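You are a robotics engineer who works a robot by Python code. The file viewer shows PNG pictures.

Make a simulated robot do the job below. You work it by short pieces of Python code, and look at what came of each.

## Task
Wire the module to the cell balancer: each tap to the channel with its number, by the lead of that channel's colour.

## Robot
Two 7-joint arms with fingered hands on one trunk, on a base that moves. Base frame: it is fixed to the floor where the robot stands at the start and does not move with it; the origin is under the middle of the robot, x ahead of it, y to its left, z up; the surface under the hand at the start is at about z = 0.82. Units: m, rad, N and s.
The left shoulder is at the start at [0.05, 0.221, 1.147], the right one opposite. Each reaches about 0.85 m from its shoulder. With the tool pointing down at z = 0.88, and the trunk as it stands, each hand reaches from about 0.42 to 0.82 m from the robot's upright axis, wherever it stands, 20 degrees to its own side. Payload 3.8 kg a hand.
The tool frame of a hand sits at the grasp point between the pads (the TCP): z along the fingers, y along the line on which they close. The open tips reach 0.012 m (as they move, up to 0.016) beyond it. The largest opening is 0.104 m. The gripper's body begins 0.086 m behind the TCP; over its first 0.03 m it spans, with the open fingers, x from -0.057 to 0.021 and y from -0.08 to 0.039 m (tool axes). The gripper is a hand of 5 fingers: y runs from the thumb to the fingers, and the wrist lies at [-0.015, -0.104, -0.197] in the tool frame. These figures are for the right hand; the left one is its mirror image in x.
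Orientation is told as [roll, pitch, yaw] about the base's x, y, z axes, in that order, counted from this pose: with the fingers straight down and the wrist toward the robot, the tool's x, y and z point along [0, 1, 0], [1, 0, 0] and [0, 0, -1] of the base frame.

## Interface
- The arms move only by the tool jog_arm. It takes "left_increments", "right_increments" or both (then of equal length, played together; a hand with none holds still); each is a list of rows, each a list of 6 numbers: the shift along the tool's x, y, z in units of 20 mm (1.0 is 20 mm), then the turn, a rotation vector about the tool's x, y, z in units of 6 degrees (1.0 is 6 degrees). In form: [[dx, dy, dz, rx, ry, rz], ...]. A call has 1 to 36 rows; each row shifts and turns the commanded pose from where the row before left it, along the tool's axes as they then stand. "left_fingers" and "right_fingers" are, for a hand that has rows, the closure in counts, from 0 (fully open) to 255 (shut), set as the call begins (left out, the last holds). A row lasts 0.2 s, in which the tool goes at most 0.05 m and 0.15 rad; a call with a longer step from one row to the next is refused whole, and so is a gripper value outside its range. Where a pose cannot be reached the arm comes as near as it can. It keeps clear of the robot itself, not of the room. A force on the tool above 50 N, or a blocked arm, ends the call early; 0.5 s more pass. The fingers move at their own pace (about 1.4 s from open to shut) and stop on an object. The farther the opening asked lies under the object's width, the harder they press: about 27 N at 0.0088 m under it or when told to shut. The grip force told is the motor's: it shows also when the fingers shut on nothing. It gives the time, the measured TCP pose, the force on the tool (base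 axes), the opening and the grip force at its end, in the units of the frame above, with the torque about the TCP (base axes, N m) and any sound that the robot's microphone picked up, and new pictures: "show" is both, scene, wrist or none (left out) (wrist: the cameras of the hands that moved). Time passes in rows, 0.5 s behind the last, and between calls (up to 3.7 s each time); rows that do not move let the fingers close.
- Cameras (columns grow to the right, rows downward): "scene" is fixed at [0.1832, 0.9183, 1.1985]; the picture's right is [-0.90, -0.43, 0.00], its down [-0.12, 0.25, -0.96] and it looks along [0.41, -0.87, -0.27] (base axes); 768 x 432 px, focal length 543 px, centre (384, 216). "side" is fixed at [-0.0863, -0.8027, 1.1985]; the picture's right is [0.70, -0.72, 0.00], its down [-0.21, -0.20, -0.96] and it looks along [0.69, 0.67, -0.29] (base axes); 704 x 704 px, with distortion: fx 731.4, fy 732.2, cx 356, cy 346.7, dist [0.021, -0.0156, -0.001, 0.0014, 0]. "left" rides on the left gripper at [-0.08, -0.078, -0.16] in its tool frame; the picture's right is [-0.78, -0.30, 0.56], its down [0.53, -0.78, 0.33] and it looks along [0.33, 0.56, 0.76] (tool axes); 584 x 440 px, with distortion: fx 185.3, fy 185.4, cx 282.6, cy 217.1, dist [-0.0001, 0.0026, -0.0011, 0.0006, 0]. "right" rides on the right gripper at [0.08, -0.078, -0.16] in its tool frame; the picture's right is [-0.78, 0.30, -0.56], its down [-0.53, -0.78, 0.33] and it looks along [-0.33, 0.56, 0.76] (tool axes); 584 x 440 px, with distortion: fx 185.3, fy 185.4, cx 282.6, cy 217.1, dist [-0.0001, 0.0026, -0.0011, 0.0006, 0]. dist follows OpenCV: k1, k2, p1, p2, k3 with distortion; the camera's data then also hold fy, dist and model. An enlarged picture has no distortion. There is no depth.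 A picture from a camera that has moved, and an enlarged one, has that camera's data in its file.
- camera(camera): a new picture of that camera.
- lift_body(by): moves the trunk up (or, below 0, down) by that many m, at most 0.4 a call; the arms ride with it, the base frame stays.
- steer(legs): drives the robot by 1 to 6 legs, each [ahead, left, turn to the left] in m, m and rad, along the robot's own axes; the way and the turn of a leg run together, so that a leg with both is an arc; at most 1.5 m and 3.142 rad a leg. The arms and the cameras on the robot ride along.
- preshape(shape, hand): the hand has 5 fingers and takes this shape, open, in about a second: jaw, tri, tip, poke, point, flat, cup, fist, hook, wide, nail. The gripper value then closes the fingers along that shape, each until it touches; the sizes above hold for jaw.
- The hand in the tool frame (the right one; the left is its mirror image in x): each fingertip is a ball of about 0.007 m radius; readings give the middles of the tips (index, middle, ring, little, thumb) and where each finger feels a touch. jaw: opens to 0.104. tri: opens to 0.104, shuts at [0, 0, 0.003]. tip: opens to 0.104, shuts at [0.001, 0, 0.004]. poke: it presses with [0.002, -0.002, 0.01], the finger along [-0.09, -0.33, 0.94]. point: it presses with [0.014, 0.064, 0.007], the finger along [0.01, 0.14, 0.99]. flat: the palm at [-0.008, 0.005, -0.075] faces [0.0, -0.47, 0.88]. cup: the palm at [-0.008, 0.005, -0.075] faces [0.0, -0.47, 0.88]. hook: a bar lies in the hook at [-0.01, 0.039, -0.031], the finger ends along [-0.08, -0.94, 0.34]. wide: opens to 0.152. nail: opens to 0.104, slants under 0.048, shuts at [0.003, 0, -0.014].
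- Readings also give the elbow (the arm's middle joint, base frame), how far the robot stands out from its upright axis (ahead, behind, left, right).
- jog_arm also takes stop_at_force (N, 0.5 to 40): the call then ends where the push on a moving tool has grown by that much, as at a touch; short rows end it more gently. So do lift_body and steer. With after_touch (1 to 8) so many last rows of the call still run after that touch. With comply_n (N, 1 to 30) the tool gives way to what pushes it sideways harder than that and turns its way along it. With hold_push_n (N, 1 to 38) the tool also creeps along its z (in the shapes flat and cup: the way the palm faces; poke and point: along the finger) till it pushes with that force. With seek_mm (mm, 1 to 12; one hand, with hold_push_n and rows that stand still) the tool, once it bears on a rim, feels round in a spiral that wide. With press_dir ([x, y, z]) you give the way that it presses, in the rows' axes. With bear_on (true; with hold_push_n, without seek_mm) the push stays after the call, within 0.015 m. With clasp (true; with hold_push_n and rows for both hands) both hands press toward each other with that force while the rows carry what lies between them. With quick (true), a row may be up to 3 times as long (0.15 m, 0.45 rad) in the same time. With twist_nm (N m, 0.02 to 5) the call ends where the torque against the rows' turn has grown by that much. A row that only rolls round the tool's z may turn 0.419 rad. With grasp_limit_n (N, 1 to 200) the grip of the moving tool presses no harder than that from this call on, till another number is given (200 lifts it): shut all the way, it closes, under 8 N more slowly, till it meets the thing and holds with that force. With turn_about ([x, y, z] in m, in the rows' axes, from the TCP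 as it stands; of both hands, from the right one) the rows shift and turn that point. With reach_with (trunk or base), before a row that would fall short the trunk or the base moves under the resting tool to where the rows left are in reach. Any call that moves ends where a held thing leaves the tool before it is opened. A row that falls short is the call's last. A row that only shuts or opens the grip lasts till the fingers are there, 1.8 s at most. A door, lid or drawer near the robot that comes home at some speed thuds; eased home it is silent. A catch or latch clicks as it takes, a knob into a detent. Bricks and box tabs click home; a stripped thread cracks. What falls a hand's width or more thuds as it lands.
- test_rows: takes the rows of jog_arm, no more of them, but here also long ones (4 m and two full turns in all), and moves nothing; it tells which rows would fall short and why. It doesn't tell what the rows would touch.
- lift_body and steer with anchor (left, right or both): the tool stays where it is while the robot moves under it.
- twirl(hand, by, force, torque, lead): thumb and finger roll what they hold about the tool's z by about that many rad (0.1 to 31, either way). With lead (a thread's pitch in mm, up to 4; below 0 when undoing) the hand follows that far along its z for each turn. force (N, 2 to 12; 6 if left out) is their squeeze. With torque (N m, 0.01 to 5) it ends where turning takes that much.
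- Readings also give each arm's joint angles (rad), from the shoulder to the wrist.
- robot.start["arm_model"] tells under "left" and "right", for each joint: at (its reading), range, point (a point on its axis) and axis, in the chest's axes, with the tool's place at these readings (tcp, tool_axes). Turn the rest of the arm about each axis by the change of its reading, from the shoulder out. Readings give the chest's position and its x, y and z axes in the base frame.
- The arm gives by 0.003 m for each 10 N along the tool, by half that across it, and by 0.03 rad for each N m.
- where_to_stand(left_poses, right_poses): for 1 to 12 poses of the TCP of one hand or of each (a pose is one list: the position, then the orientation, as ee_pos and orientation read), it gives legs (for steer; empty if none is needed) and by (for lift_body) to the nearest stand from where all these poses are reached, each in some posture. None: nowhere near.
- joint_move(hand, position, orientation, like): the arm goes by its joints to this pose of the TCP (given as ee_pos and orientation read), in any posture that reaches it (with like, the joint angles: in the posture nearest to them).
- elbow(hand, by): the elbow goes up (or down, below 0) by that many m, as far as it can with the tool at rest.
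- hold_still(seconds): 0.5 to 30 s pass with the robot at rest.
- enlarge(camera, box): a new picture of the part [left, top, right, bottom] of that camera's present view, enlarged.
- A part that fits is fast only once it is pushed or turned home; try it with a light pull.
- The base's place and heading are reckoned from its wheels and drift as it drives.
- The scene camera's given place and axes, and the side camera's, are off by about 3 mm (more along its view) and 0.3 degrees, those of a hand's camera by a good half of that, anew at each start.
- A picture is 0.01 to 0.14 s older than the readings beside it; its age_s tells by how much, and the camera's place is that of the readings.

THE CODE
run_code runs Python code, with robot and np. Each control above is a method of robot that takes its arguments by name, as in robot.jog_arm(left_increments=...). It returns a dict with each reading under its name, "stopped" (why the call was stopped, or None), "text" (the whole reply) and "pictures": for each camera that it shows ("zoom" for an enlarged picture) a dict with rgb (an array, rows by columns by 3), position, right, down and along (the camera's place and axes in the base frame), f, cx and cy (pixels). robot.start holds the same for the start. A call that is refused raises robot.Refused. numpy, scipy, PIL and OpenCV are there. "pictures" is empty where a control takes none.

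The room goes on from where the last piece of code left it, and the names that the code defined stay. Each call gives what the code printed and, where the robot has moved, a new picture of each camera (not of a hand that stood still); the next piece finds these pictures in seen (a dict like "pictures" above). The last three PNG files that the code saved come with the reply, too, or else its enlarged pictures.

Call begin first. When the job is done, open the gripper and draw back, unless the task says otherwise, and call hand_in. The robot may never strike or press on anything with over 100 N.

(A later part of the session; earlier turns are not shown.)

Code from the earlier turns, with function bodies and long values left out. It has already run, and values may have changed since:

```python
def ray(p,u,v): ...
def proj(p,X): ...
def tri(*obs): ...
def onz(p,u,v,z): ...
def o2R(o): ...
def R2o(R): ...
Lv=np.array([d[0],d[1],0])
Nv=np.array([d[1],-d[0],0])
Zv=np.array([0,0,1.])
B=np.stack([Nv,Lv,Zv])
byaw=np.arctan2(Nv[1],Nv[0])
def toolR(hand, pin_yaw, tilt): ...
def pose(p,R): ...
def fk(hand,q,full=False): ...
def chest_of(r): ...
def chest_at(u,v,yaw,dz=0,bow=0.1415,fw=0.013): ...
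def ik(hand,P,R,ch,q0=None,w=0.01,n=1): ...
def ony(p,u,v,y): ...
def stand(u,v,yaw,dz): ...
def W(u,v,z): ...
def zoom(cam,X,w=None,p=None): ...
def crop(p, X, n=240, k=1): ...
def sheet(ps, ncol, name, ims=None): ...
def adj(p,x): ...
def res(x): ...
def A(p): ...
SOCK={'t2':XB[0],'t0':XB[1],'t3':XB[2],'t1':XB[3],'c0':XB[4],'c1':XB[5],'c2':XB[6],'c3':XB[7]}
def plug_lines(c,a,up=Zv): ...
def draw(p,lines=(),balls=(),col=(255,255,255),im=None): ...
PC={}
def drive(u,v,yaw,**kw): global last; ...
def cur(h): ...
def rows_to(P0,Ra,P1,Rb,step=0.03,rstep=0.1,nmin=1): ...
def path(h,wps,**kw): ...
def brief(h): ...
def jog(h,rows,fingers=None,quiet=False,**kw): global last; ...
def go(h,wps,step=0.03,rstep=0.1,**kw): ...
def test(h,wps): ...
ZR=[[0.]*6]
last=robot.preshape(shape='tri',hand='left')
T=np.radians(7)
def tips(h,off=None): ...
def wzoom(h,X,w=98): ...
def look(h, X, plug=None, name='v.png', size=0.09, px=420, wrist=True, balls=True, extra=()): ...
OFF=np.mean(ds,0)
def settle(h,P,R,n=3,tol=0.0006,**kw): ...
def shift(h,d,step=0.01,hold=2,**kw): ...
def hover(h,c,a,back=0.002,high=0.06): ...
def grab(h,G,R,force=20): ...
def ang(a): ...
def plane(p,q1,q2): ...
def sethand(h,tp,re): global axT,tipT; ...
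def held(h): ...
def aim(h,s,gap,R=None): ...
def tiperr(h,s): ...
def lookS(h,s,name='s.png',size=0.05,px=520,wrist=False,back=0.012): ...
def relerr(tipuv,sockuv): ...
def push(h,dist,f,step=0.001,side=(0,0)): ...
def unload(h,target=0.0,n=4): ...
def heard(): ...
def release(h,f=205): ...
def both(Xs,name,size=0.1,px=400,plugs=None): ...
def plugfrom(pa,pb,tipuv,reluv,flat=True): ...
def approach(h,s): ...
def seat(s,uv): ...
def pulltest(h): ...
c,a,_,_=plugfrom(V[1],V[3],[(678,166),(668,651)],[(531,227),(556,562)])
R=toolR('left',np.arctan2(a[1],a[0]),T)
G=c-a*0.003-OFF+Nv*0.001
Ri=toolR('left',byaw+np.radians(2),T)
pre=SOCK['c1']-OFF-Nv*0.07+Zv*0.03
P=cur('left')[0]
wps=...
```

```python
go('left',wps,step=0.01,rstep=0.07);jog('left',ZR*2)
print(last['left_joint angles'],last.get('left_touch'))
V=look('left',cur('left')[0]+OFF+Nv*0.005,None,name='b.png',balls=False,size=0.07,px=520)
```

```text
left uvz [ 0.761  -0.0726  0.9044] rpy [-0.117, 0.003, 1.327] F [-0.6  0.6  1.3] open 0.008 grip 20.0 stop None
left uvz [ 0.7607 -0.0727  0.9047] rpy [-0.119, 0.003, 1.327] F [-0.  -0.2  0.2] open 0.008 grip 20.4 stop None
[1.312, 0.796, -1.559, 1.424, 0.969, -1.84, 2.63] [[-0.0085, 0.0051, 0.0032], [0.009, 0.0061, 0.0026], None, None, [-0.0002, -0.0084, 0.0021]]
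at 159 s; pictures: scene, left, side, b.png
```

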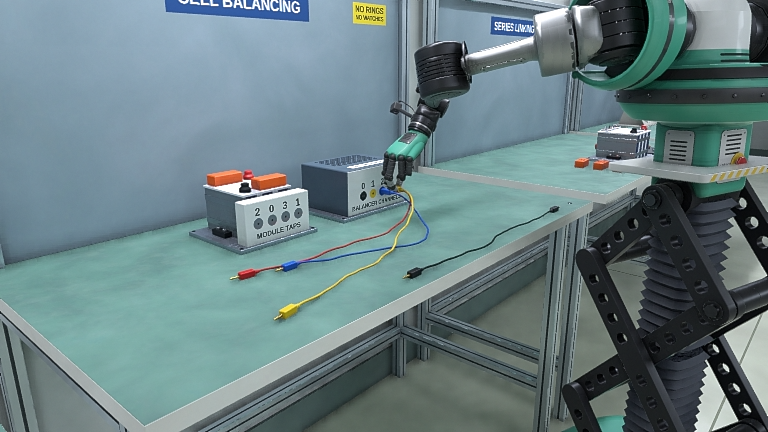

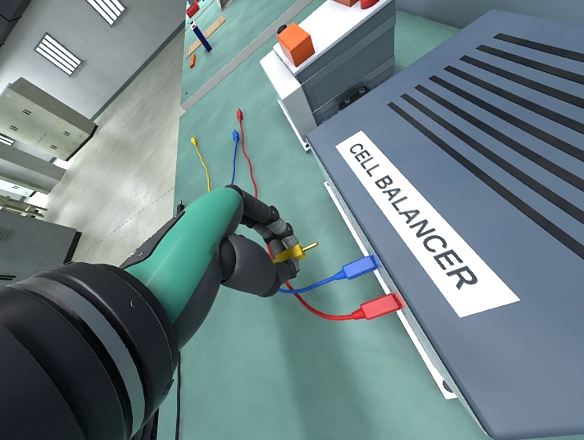

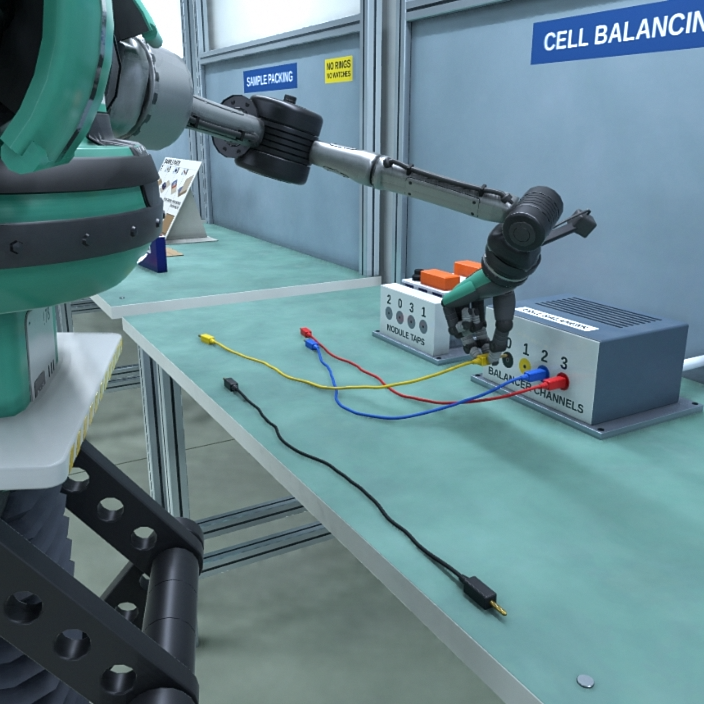

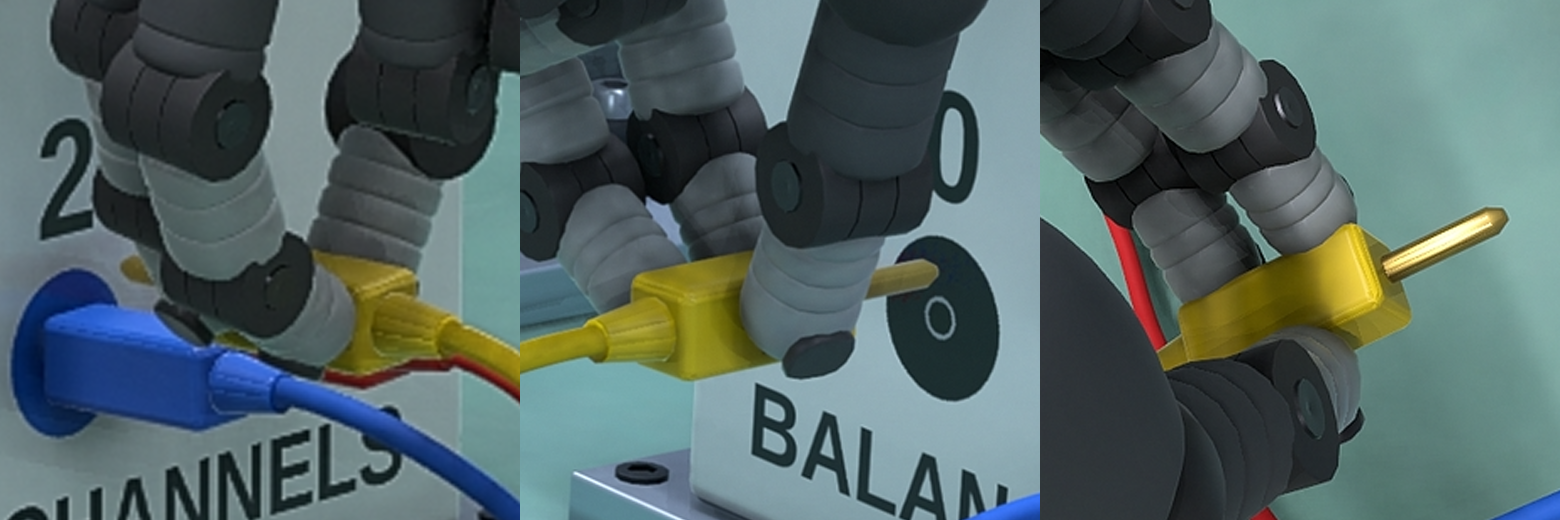

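```python
_,_,tp,re=plugfrom(V[0],V[1],[(122,264),(939,270)],[(449,338),(596,340)],flat=False)
sethand('left',tp,re)
def approach(h,s,gap=0.004):
    P1,R1=aim(h,s,0.022);P2,_=aim(h,s,gap)
    jog(h,path(h,[(np.r_[P1[:2],cur(h)[0][2]],R1),(P1,R1),(P2,R1)],step=0.004,rstep=0.03)+ZR*3);tiperr(h,s)
    print(last[h+'_joint angles'])
approach('left','c1');V=lookS('left','c1')
```

```text
tip [ 0.7934 -0.0695  0.9003] [0.0, 0.0] rel [ 0.7351 -0.0684  0.8991] [0.0001, 0.0001] len 0.0583 yaw,pitch [-1.1  1.2]
in hand [-0.0305 -0.0031  0.0085] [-0.9939 -0.0503  0.0979]
left uvz [ 0.7939 -0.0693  0.883 ] rpy [-0.105, 0.002, 1.35] F [-0.1 -0.2 -0.4] open 0.008 grip 19.7 stop None
tip - socket (mm) [-4.1 -0.1  1.7] yaw,pitch [0.3 0.4]
[1.292, 0.682, -1.55, 1.164, 0.946, -1.763, 2.527]
at 163 s; pictures: scene, left, side, s.png
```

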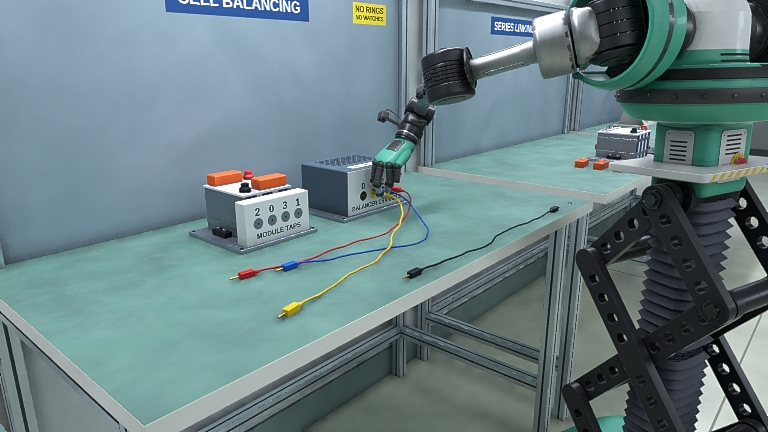

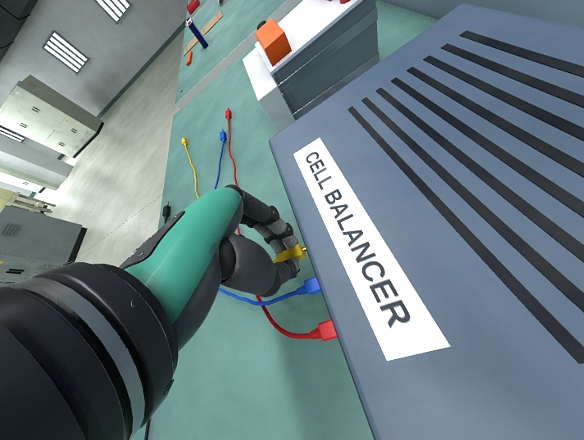

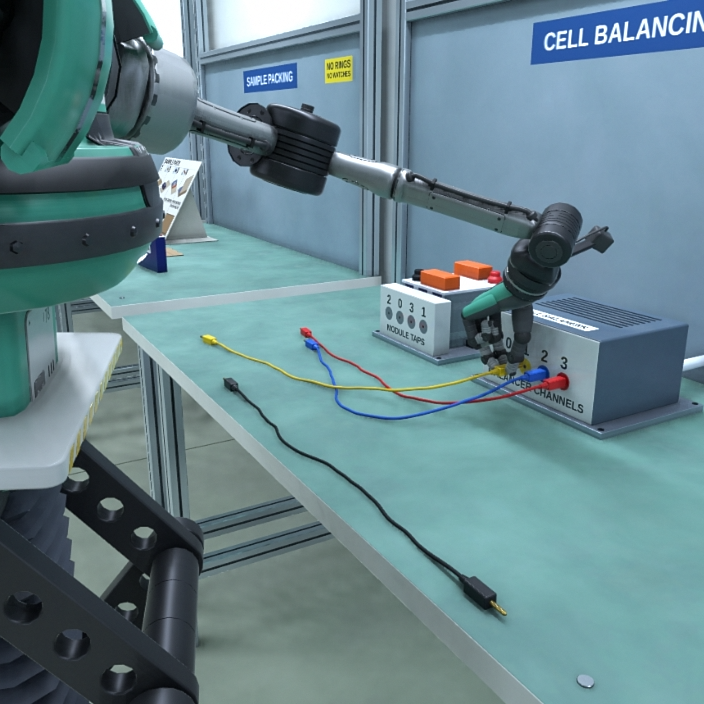

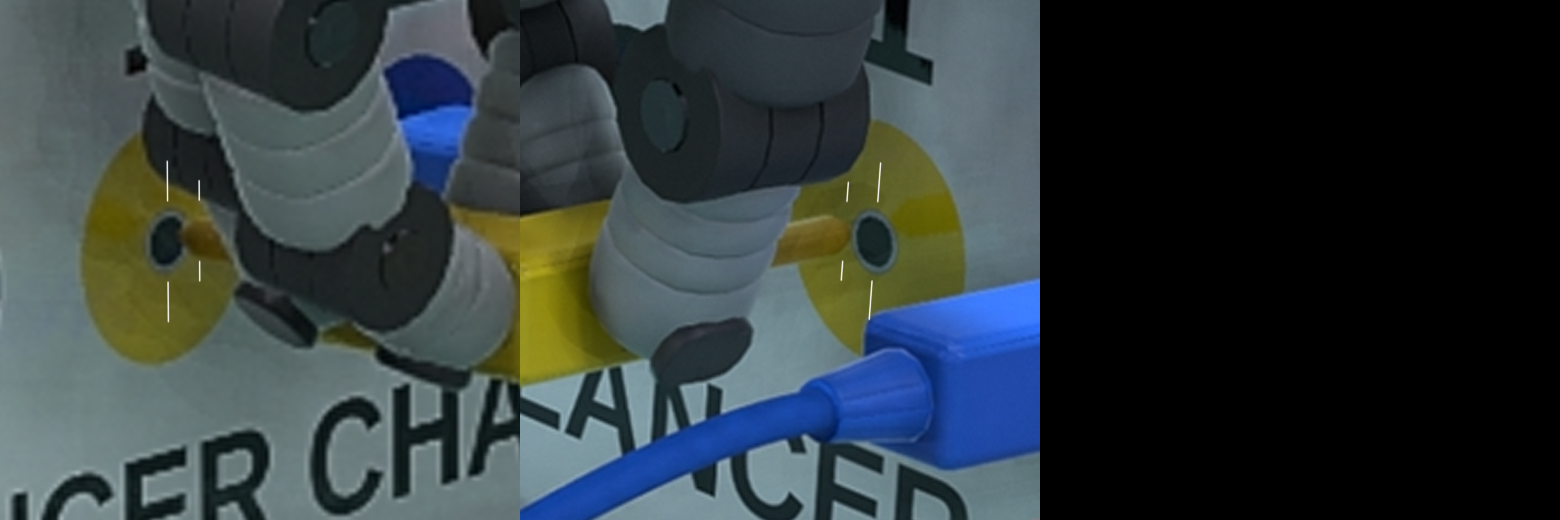

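```python
e=relerr([(183,235),(850,232)],[(168,241),(875,241)])
Pst,_=cur('left')
shift('left',(-Lv*e[1]-Zv*e[2])*0.8,hold=2)
push('left',-e[0]+0.005,4)
V=lookS('left','c1')
```

```text
seen tip - socket (mm) [-2.6  0.7  1.1] [0.0, 0.0] [0.0, 0.0]
left uvz [ 0.7941 -0.07    0.8805] rpy [-0.105, 0.002, 1.35] F [-0.1 -0.2 -0.3] open 0.008 grip 20.1 stop None
left uvz [ 0.7999 -0.0692  0.8808] rpy [-0.105, 0.002, 1.35] F [-0.6 -0.1  0.5] open 0.008 grip 19.9 stop None
moved (mm) [ 6.   0.1 -2.2] []
at 165 s; pictures: scene, left, side, s.png
```

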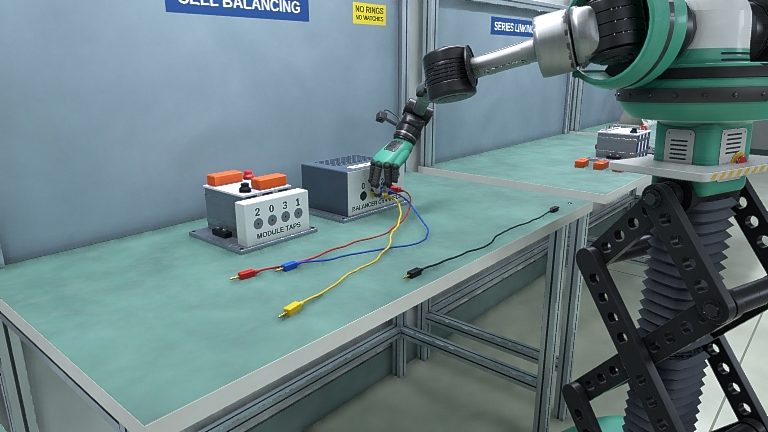

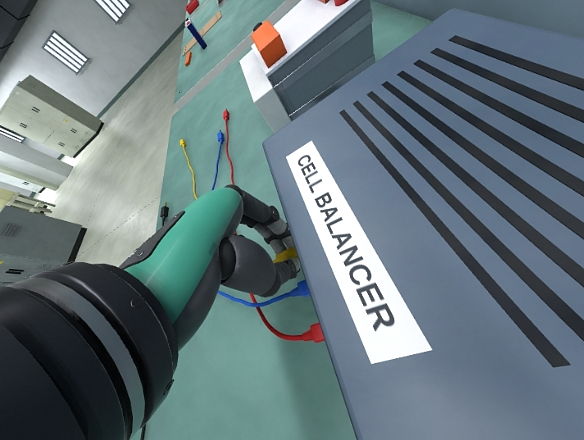

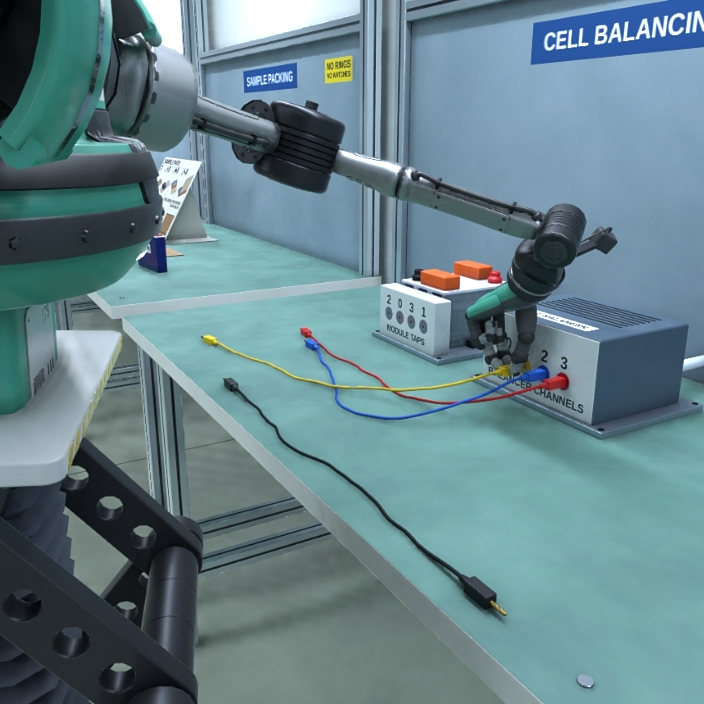

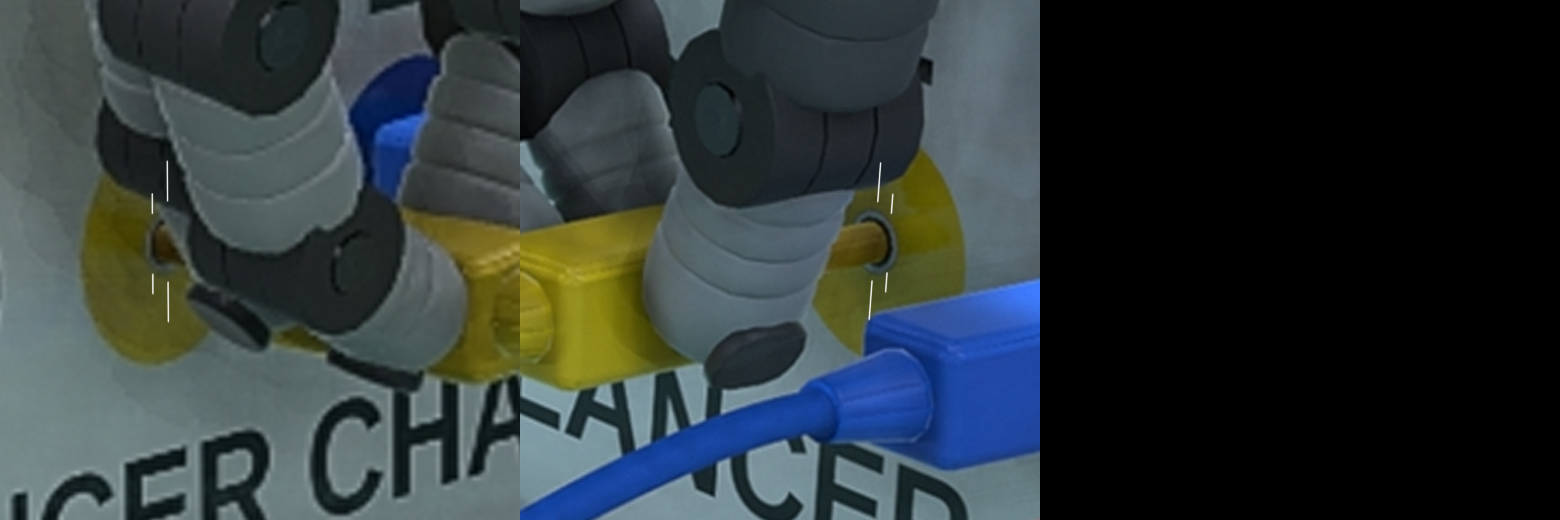

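```python
def home(h,first=0.016):
    push(h,first,11);ok=bool(heard())
    for i in range(3):
        if ok:break
        jog(h,ZR*2,quiet=True);F=-np.array(last[h+'_mean force'])@Nv
        if F>16:break
        push(h,0.003,float(max(2,18-F)));ok=bool(heard());print(last.get(h+'_touch'))
    jog(h,ZR*3);print('snap' if ok else 'NO SNAP',heard(),last.get(h+'_touch'))
    return ok
ok=home('left')
V=lookS('left','c1',size=0.07,back=0.02)
```

```text
left uvz [ 0.8126 -0.0701  0.8811] rpy [-0.098, -0.002, 1.352] F [-3.7  1.1  0.5] open 0.0081 grip 20.1 stop stopped in row 16 (left hand): the force on the tool changed by as much as was asked; the commanded pose now lies on the row's line, as far along as the tool got
moved (mm) [18.7 -0.7 -1.9] []
left uvz [ 0.8155 -0.0679  0.8815] rpy [-0.096, -0.004, 1.352] F [-7.3  0.7  1.4] open 0.0082 grip 20.1 stop None
moved (mm) [21.5  1.4 -1.5] []
[[-0.0089, 0.005, 0.0028], [0.0095, 0.0061, 0.0027], None, None, [-0.0004, -0.0076, 0.0026]]
left uvz [ 0.8162 -0.0698  0.8813] rpy [-0.094, -0.005, 1.352] F [-9.5  0.6  1.3] open 0.0088 grip 19.8 stop None
moved (mm) [22.3 -0.5 -1.7] ['heard: snap']
[[-0.0078, 0.0053, 0.0027], [0.0094, 0.0051, 0.0032], None, None, [0.0007, -0.0083, 0.0018]]
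left uvz [ 0.8162 -0.0699  0.8813] rpy [-0.095, -0.005, 1.352] F [-9.5  0.8  0.9] open 0.0088 grip 19.6 stop None
snap [] [[-0.008, 0.0049, 0.0031], [0.0103, 0.0049, 0.0034], None, None, [0.0008, -0.0077, 0.0025]]
at 173 s; pictures: scene, left, side, s.png
```

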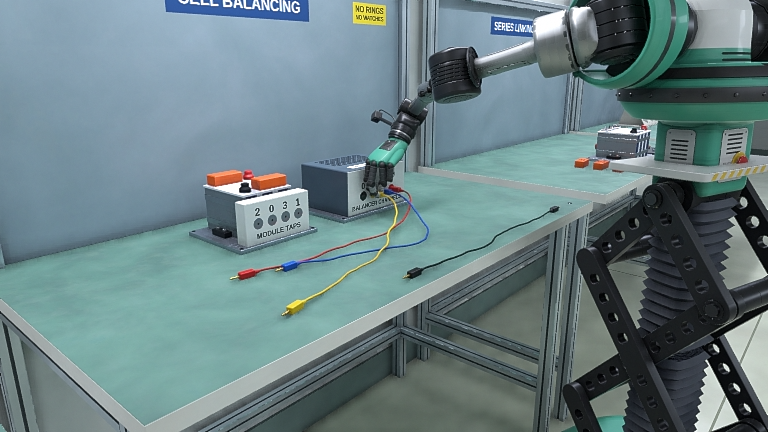

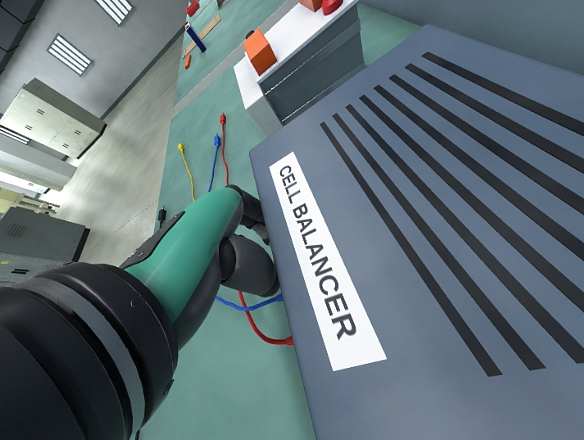

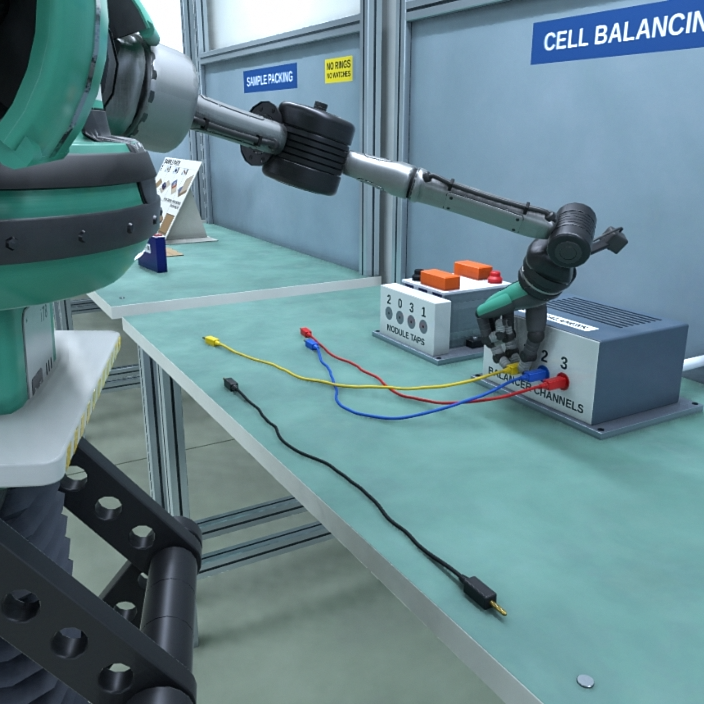

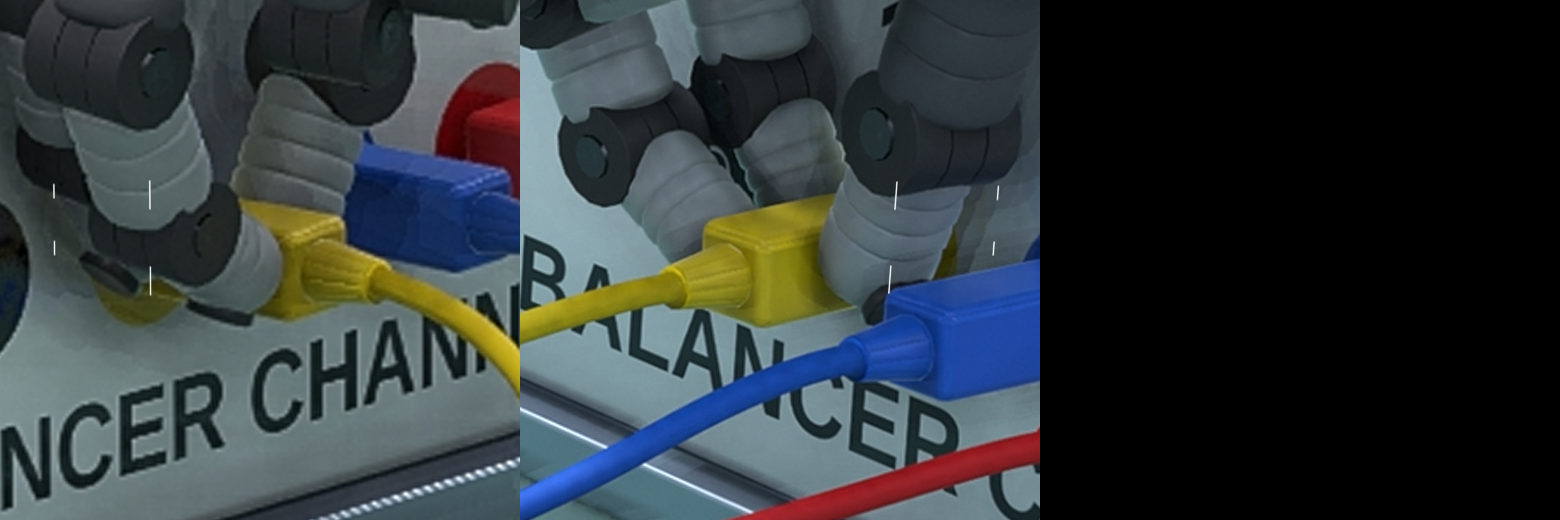

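```python
seat('c1',[(380,282),(671,286)])
pulltest('left');release('left',f=210)
V=both([SOCK['c1']-Nv*0.02,PC['blkR'][0]],'v.png',size=0.09,plugs=[(SOCK['c1']-Nv*0.015,Nv),PC['blkR']])
c,a=PC['blkR'];R=toolR('left',np.arctan2(a[1],a[0]),T);G=c-a*0.003-OFF
wps=[(W(0.6,-0.27,0.95),R),(G+Nv*0.02+Zv*0.06,R),(G+Zv*0.035,R),(G+Zv*0.006,R)]
test('left',wps)
```

```text
cord end - socket (mm) [-40.2  -1.2   0. ] [0.0001, 0.0001]
left uvz [ 0.814  -0.0696  0.8796] rpy [-0.099, -0.003, 1.351] F [3.  0.4 1.1] open 0.0081 grip 20.0 stop None
pull []
[]
left uvz [ 0.8146 -0.0696  0.8798] rpy [-0.098, -0.001, 1.352] F [-1.7  1.2  1.1] open 0.0081 grip 20.5 stop None
left uvz [ 0.8155 -0.0687  0.8796] rpy [-0.098, -0.001, 1.353] F [-0.3  0.4  0.9] open 0.0193 grip 0.0 stop None
[]
left uvz [ 0.8003 -0.0695  0.9243] rpy [-0.098, -0.001, 1.352] F [ 0.2  0.9 -0.5] open 0.0202 grip 0.1 stop None
[]
left uvz [ 0.7604 -0.07    0.9656] rpy [-0.099, -0.001, 1.354] F [-0.3 -0.3  0.1] open 0.0202 grip 0.1 stop None
every row is in reach
left fingertips at the last pose, as now bent (base frame): [[0.371, -0.523, 0.831], [0.376, -0.506, 0.829], [0.361, -0.478, 0.886], [0.363, -0.466, 0.891], [0.342, -0.506, 0.831]]
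at 186 s; pictures: scene, left, side, v.png
```

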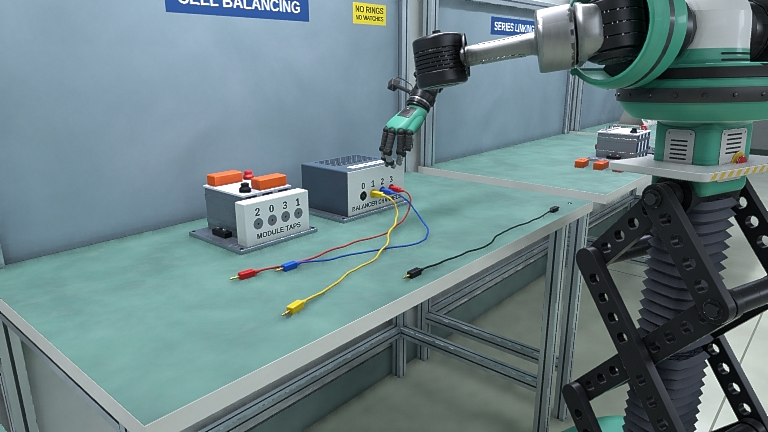

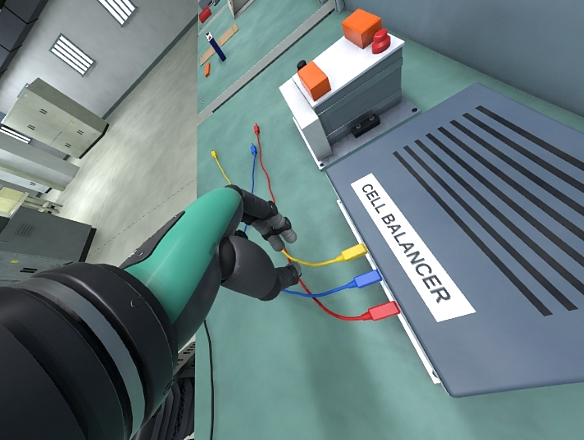

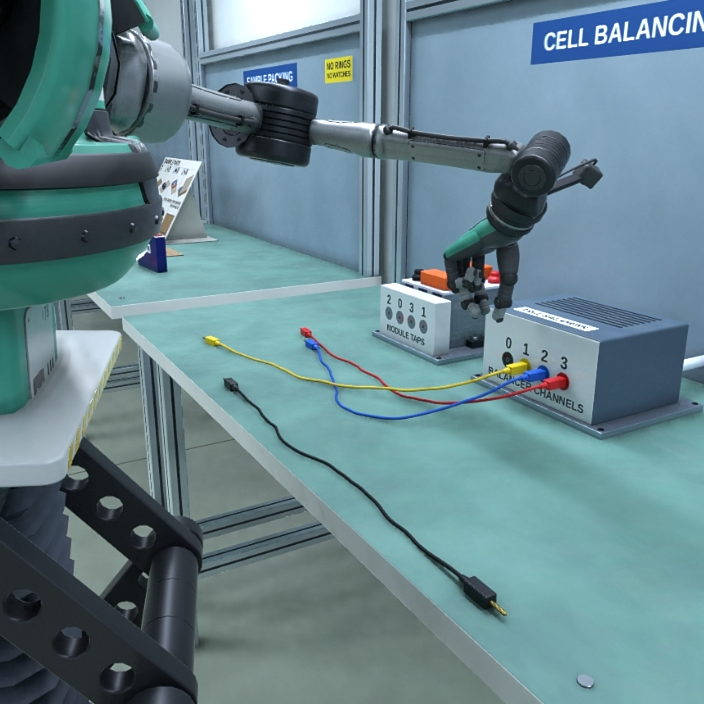

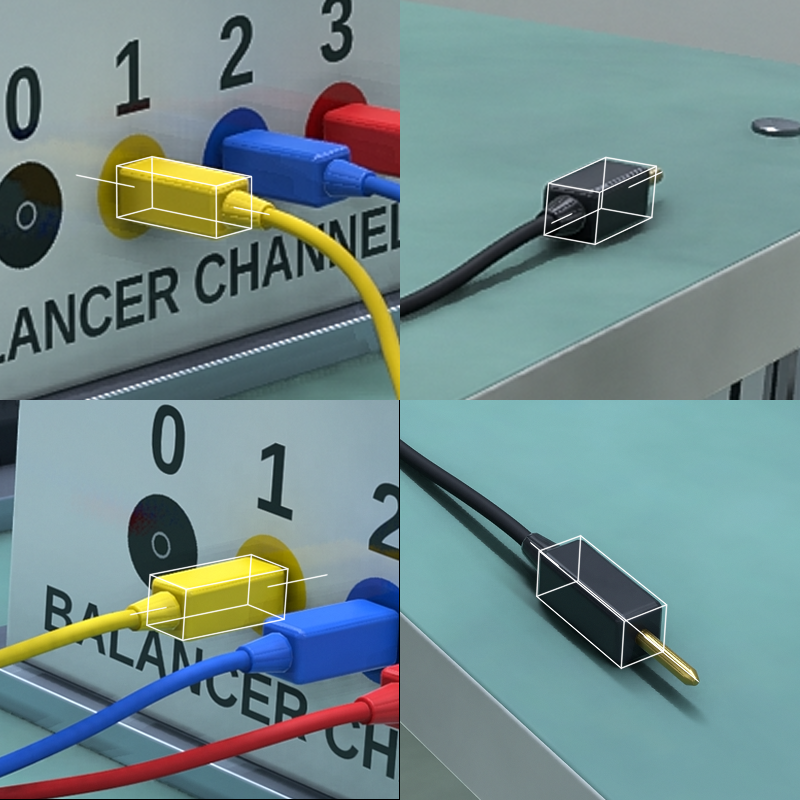

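```python
go('left',wps[:3],step=0.02,rstep=0.08,fingers=205);jog('left',ZR*2)
jog('left',path('left',[(G+Zv*0.016,R)],step=0.005)+ZR*2)
print('err',B@(cur('left')[0]-G),last['left_joint angles'],last['left_elbow'])
V=look('left',c+Zv*0.012,(c,a),name='a.png')
```

```text
left uvz [ 0.4859 -0.3932  0.8612] rpy [-0.12, -0.007, -0.278] F [-0.6 -0.4 -0.1] open 0.0184 grip 0.0 stop None
left uvz [ 0.4838 -0.3929  0.8622] rpy [-0.12, -0.006, -0.28] F [ 0.2  0.2 -0. ] open 0.0184 grip 0.1 stop None
left uvz [ 0.4863 -0.3955  0.8427] rpy [-0.128, 0.002, -0.279] F [-0.1 -0.2 -0. ] open 0.0184 grip 0.1 stop None
err [-0.     -0.0009  0.015 ] [1.187, 0.272, -1.861, 1.906, 0.428, -1.611, 2.197] [0.4817, -0.2074, 1.1211]
at 195 s; pictures: scene, left, side, a.png
```

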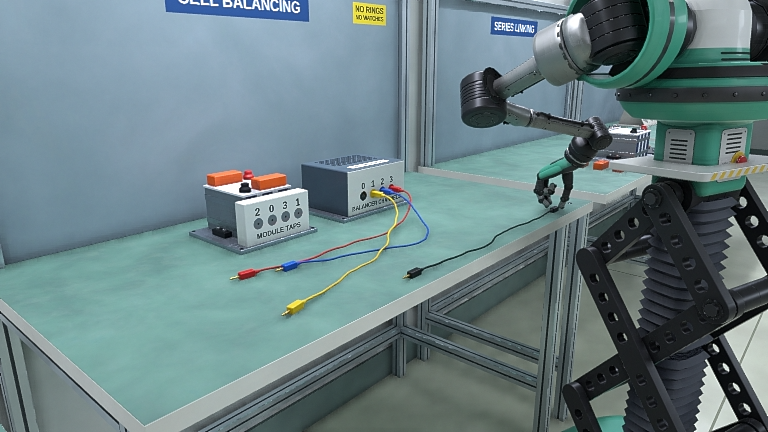

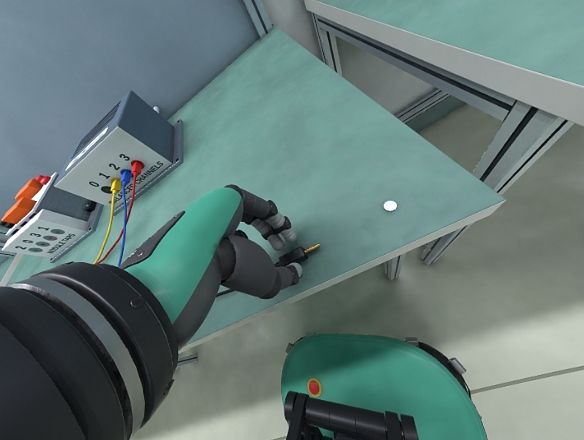

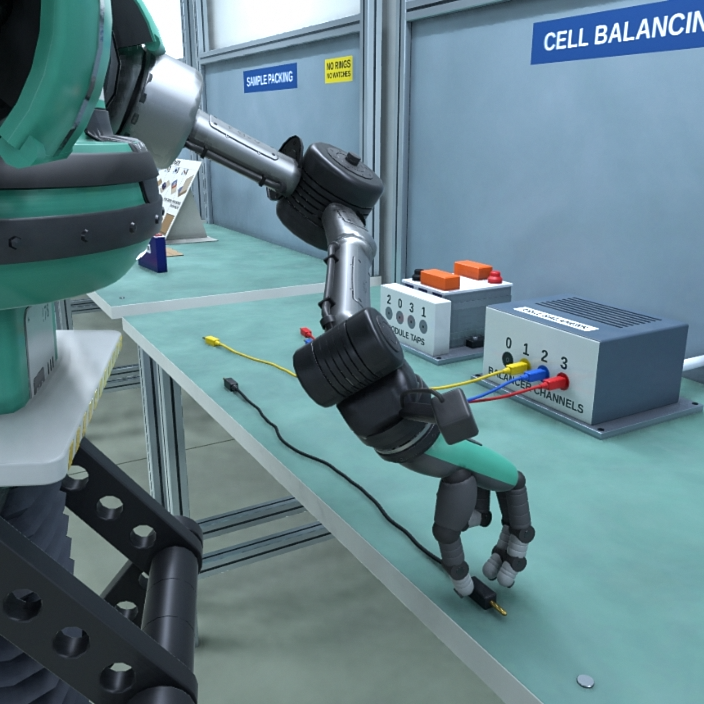

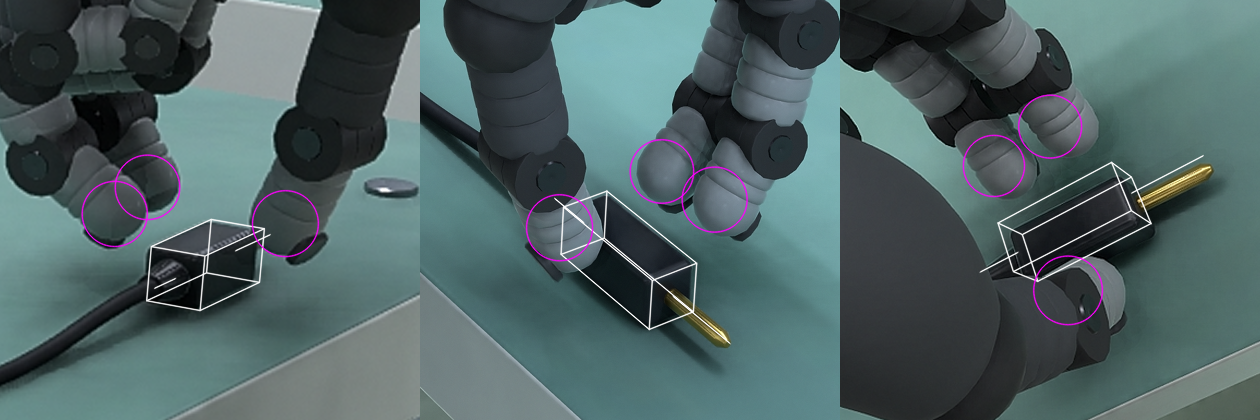

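```python
grab('left',cur('left')[0]+Lv*0.0015,R)
P=cur('left')[0]
wps=[(W(0.60,-0.39,0.89),None),(W(0.72,-0.33,0.92),toolR('left',byaw-np.radians(60),T)),(W(0.745,-0.2,0.935),toolR('left',byaw-np.radians(35),T))]
test('left',wps)
go('left',wps,step=0.012,rstep=0.07)
```

```text
left uvz [ 0.485  -0.3945  0.8324] rpy [-0.128, 0.0, -0.279] F [0.1 1.3 2.2] open 0.0191 grip 0.1 stop stopped in row 11 (left hand): the force on the tool changed by as much as was asked; the commanded pose now lies on the row's line, as far along as the tool got
[None, [0.0123, 0.0153, 0.0113], None, None, None] err [-0.0013 -0.0005 -0.0103]
left uvz [ 0.4849 -0.3943  0.8326] rpy [-0.128, 0.002, -0.277] F [-0.1 -0.2  0.5] open 0.0094 grip 20.5 stop None
left uvz [ 0.4855 -0.3925  0.8634] rpy [-0.128, 0.0, -0.277] F [-0.   0.   0.3] open 0.0094 grip 19.7 stop None
[[-0.0081, 0.0115, 0.004], [0.009, 0.0112, 0.0037], [0.0254, -0.0047, -0.0653], [0.0372, -0.0057, -0.07], [0.0011, -0.0099, 0.0024]] [[-0.0085, 0.0069, 0.0043], [0.0089, 0.0077, 0.0032], None, None, [-0.0001, -0.0064, 0.0016]]
every row is in reach
left fingertips at the last pose, as now bent (base frame): [[0.677, -0.397, 0.932], [0.667, -0.383, 0.931], [0.639, -0.375, 0.996], [0.631, -0.366, 1.0], [0.655, -0.403, 0.933]]
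left uvz [ 0.7473 -0.2008  0.935 ] rpy [-0.115, 0.003, 0.684] F [ 0.5  1.1 -0.1] open 0.008 grip 19.6 stop None
at 210 s; pictures: scene, left, side
```

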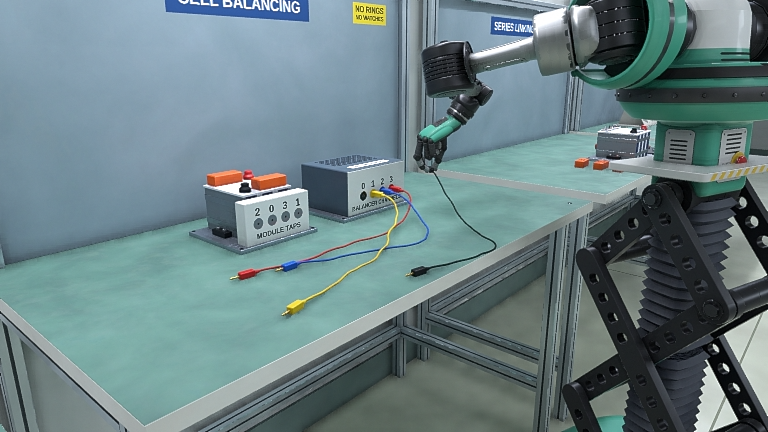

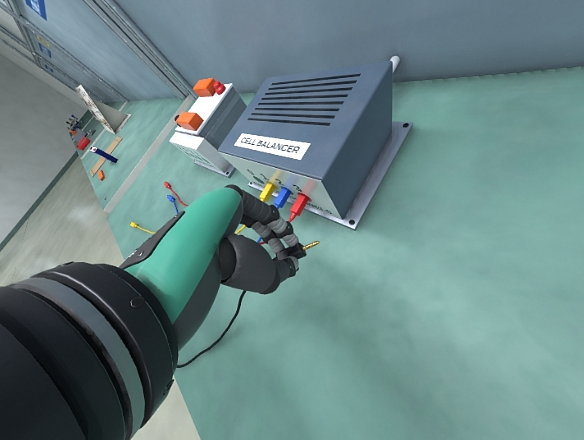

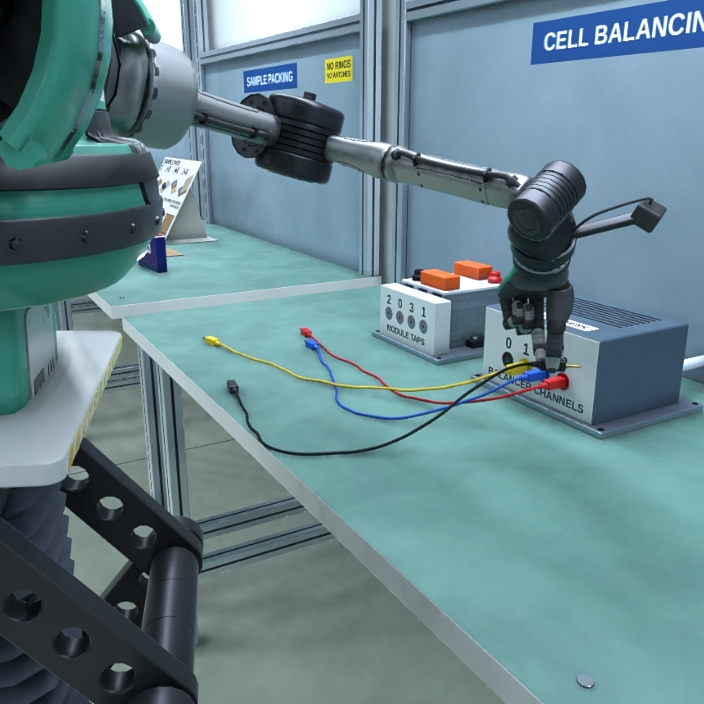

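```python
Ri=toolR('left',byaw+np.radians(1),T)
wps=[(W(0.77,-0.13,0.99),toolR('left',byaw-np.radians(35),T)),(W(0.775,-0.02,1.02),toolR('left',byaw-np.radians(30),T))]
test('left',wps)
go('left',wps,step=0.01,rstep=0.07)
```

```text
every row is in reach
left fingertips at the last pose, as now bent (base frame): [[0.754, -0.23, 1.017], [0.741, -0.215, 1.016], [0.714, -0.21, 1.083], [0.704, -0.202, 1.085], [0.731, -0.238, 1.017]]
left uvz [ 0.7745 -0.0216  1.02  ] rpy [-0.122, 0.002, 0.772] F [-0.   0.5  0.1] open 0.0085 grip 20.1 stop None
at 215 s; pictures: scene, left, side
```

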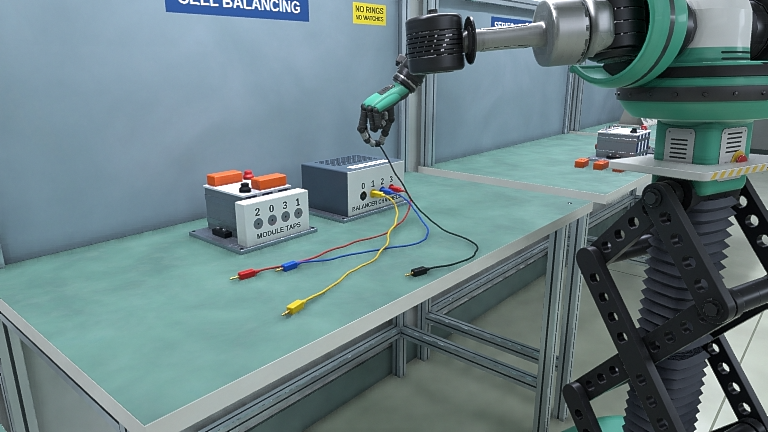

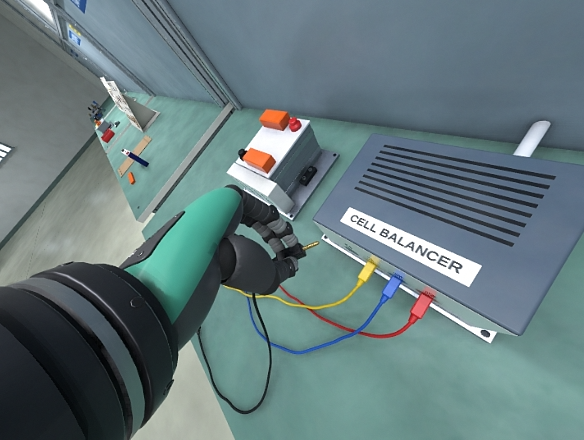

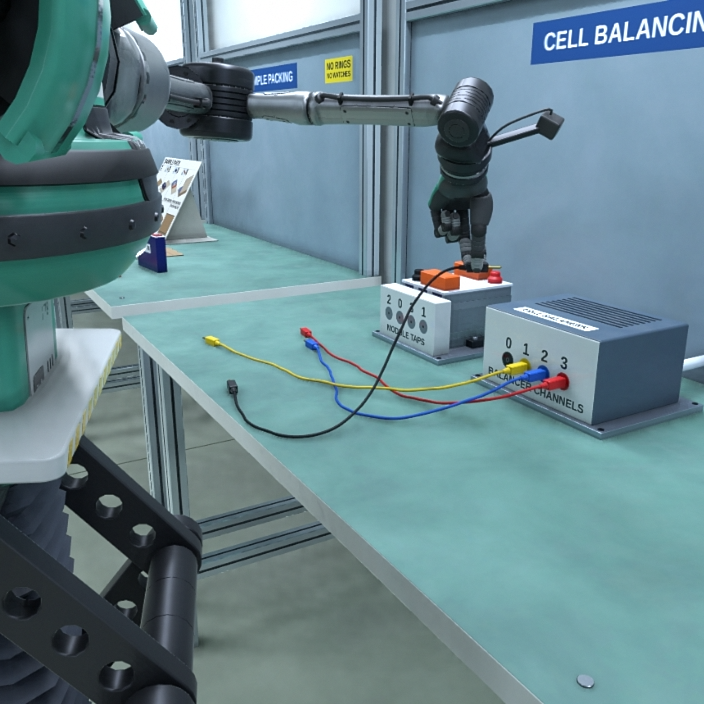

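```python
pre=SOCK['c0']-OFF-Nv*0.06+Zv*0.025
wps=[(pre+Zv*0.03+Lv*0.01,toolR('left',byaw-np.radians(25),T)),(pre,Ri)]
test('left',wps)
go('left',wps,step=0.008,rstep=0.06);jog('left',ZR*2)
print(last['left_joint angles'],last.get('left_touch'))
V=look('left',cur('left')[0]+OFF+Nv*0.005,None,name='b.png',balls=False,size=0.07,px=520)
```

```text
every row is in reach
left fingertips at the last pose, as now bent (base frame): [[0.743, -0.234, 0.898], [0.726, -0.228, 0.897], [0.698, -0.237, 0.964], [0.686, -0.235, 0.966], [0.728, -0.252, 0.899]]
left uvz [ 0.7696 -0.0342  0.9018] rpy [-0.123, -0.002, 1.313] F [-0.1 -0.5 -0.4] open 0.0085 grip 19.9 stop None
left uvz [ 0.7697 -0.0341  0.9019] rpy [-0.123, -0.002, 1.313] F [ 0.1 -0.3 -0.2] open 0.0085 grip 19.0 stop None
[1.25, 0.867, -1.489, 1.419, 0.895, -1.805, 2.543] [[-0.0081, 0.0068, 0.0032], [0.01, 0.0078, 0.0034], None, None, [0.0009, -0.0061, 0.0031]]
at 220 s; pictures: scene, left, side, b.png
```

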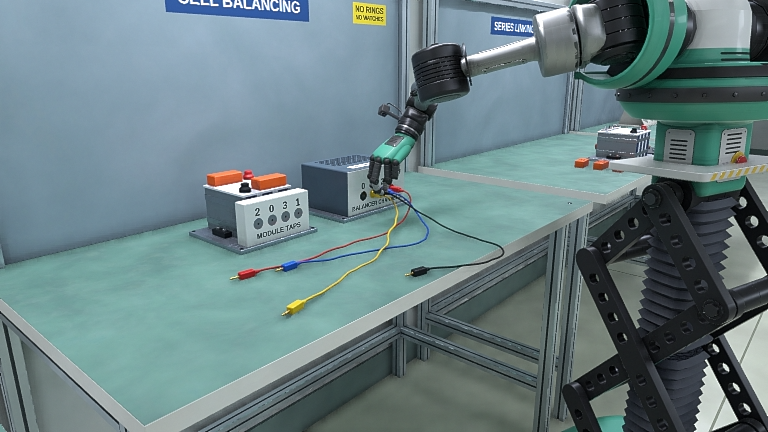

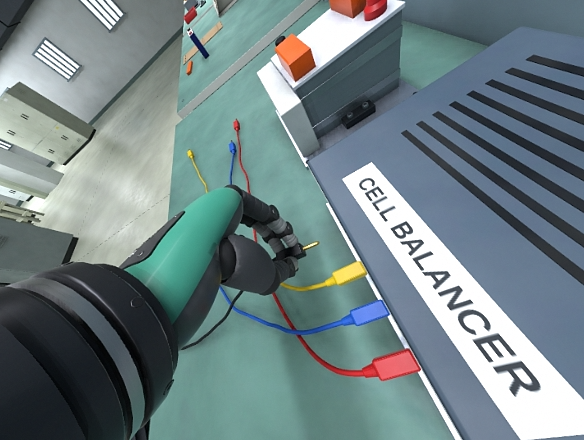

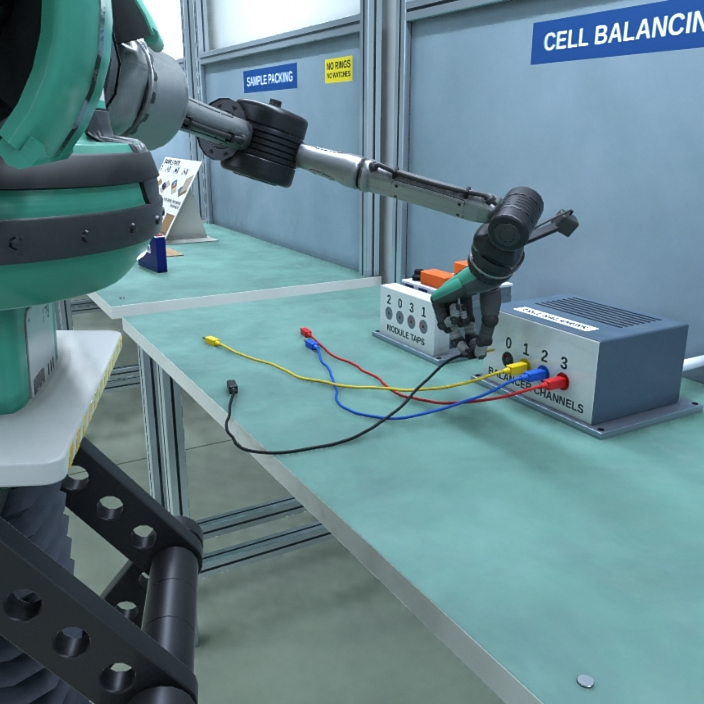

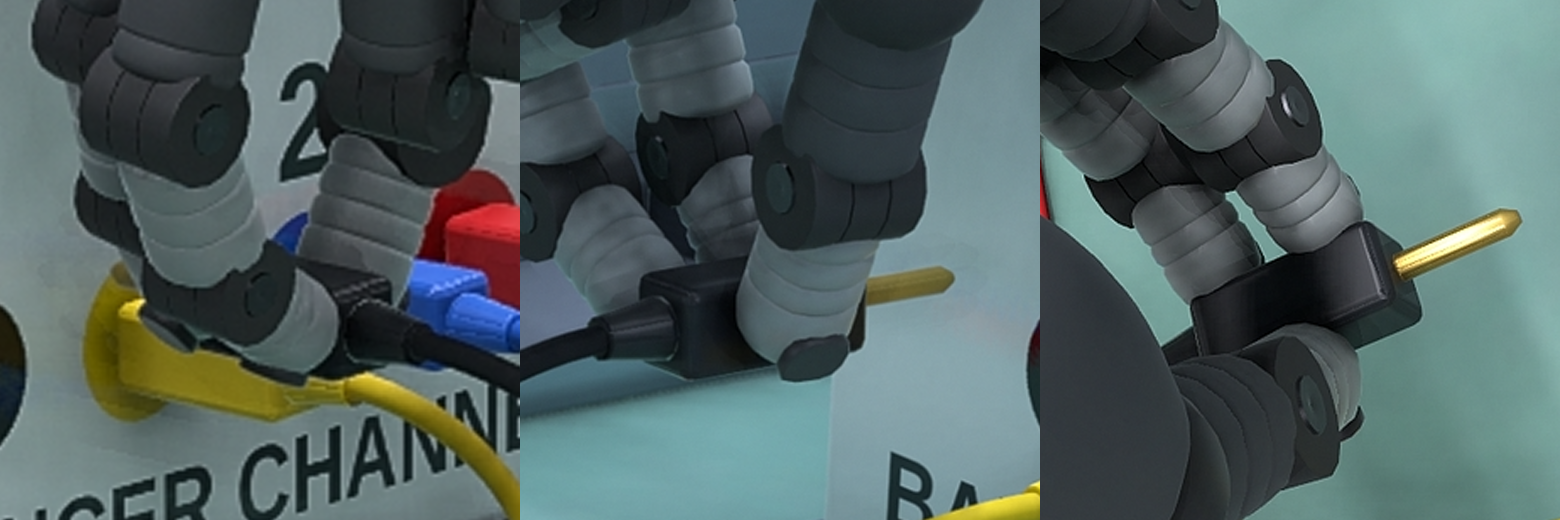

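```python
_,_,tp,re=plugfrom(V[0],V[1],[(111,269),(954,277)],[(418,344),(600,338)],flat=False)
sethand('left',tp,re)
approach('left','c0');V=lookS('left','c0')
```

```text
tip [ 0.805  -0.0308  0.8963] [0.0001, 0.0001] rel [ 0.747  -0.0275  0.8955] [0.0, 0.0] len 0.0581 yaw,pitch [-3.2  0.8]
in hand [-0.0329 -0.0026  0.0101] [-0.9913 -0.074   0.1085]
left uvz [ 0.7912 -0.0333  0.8823] rpy [-0.107, -0.008, 1.368] F [0.1 0.1 0.2] open 0.0085 grip 19.8 stop None
tip - socket (mm) [-4.   1.2 -0.4] yaw,pitch [-0.1 -0.1]
[1.234, 0.766, -1.477, 1.215, 0.89, -1.772, 2.505]
at 223 s; pictures: scene, left, side, s.png
```

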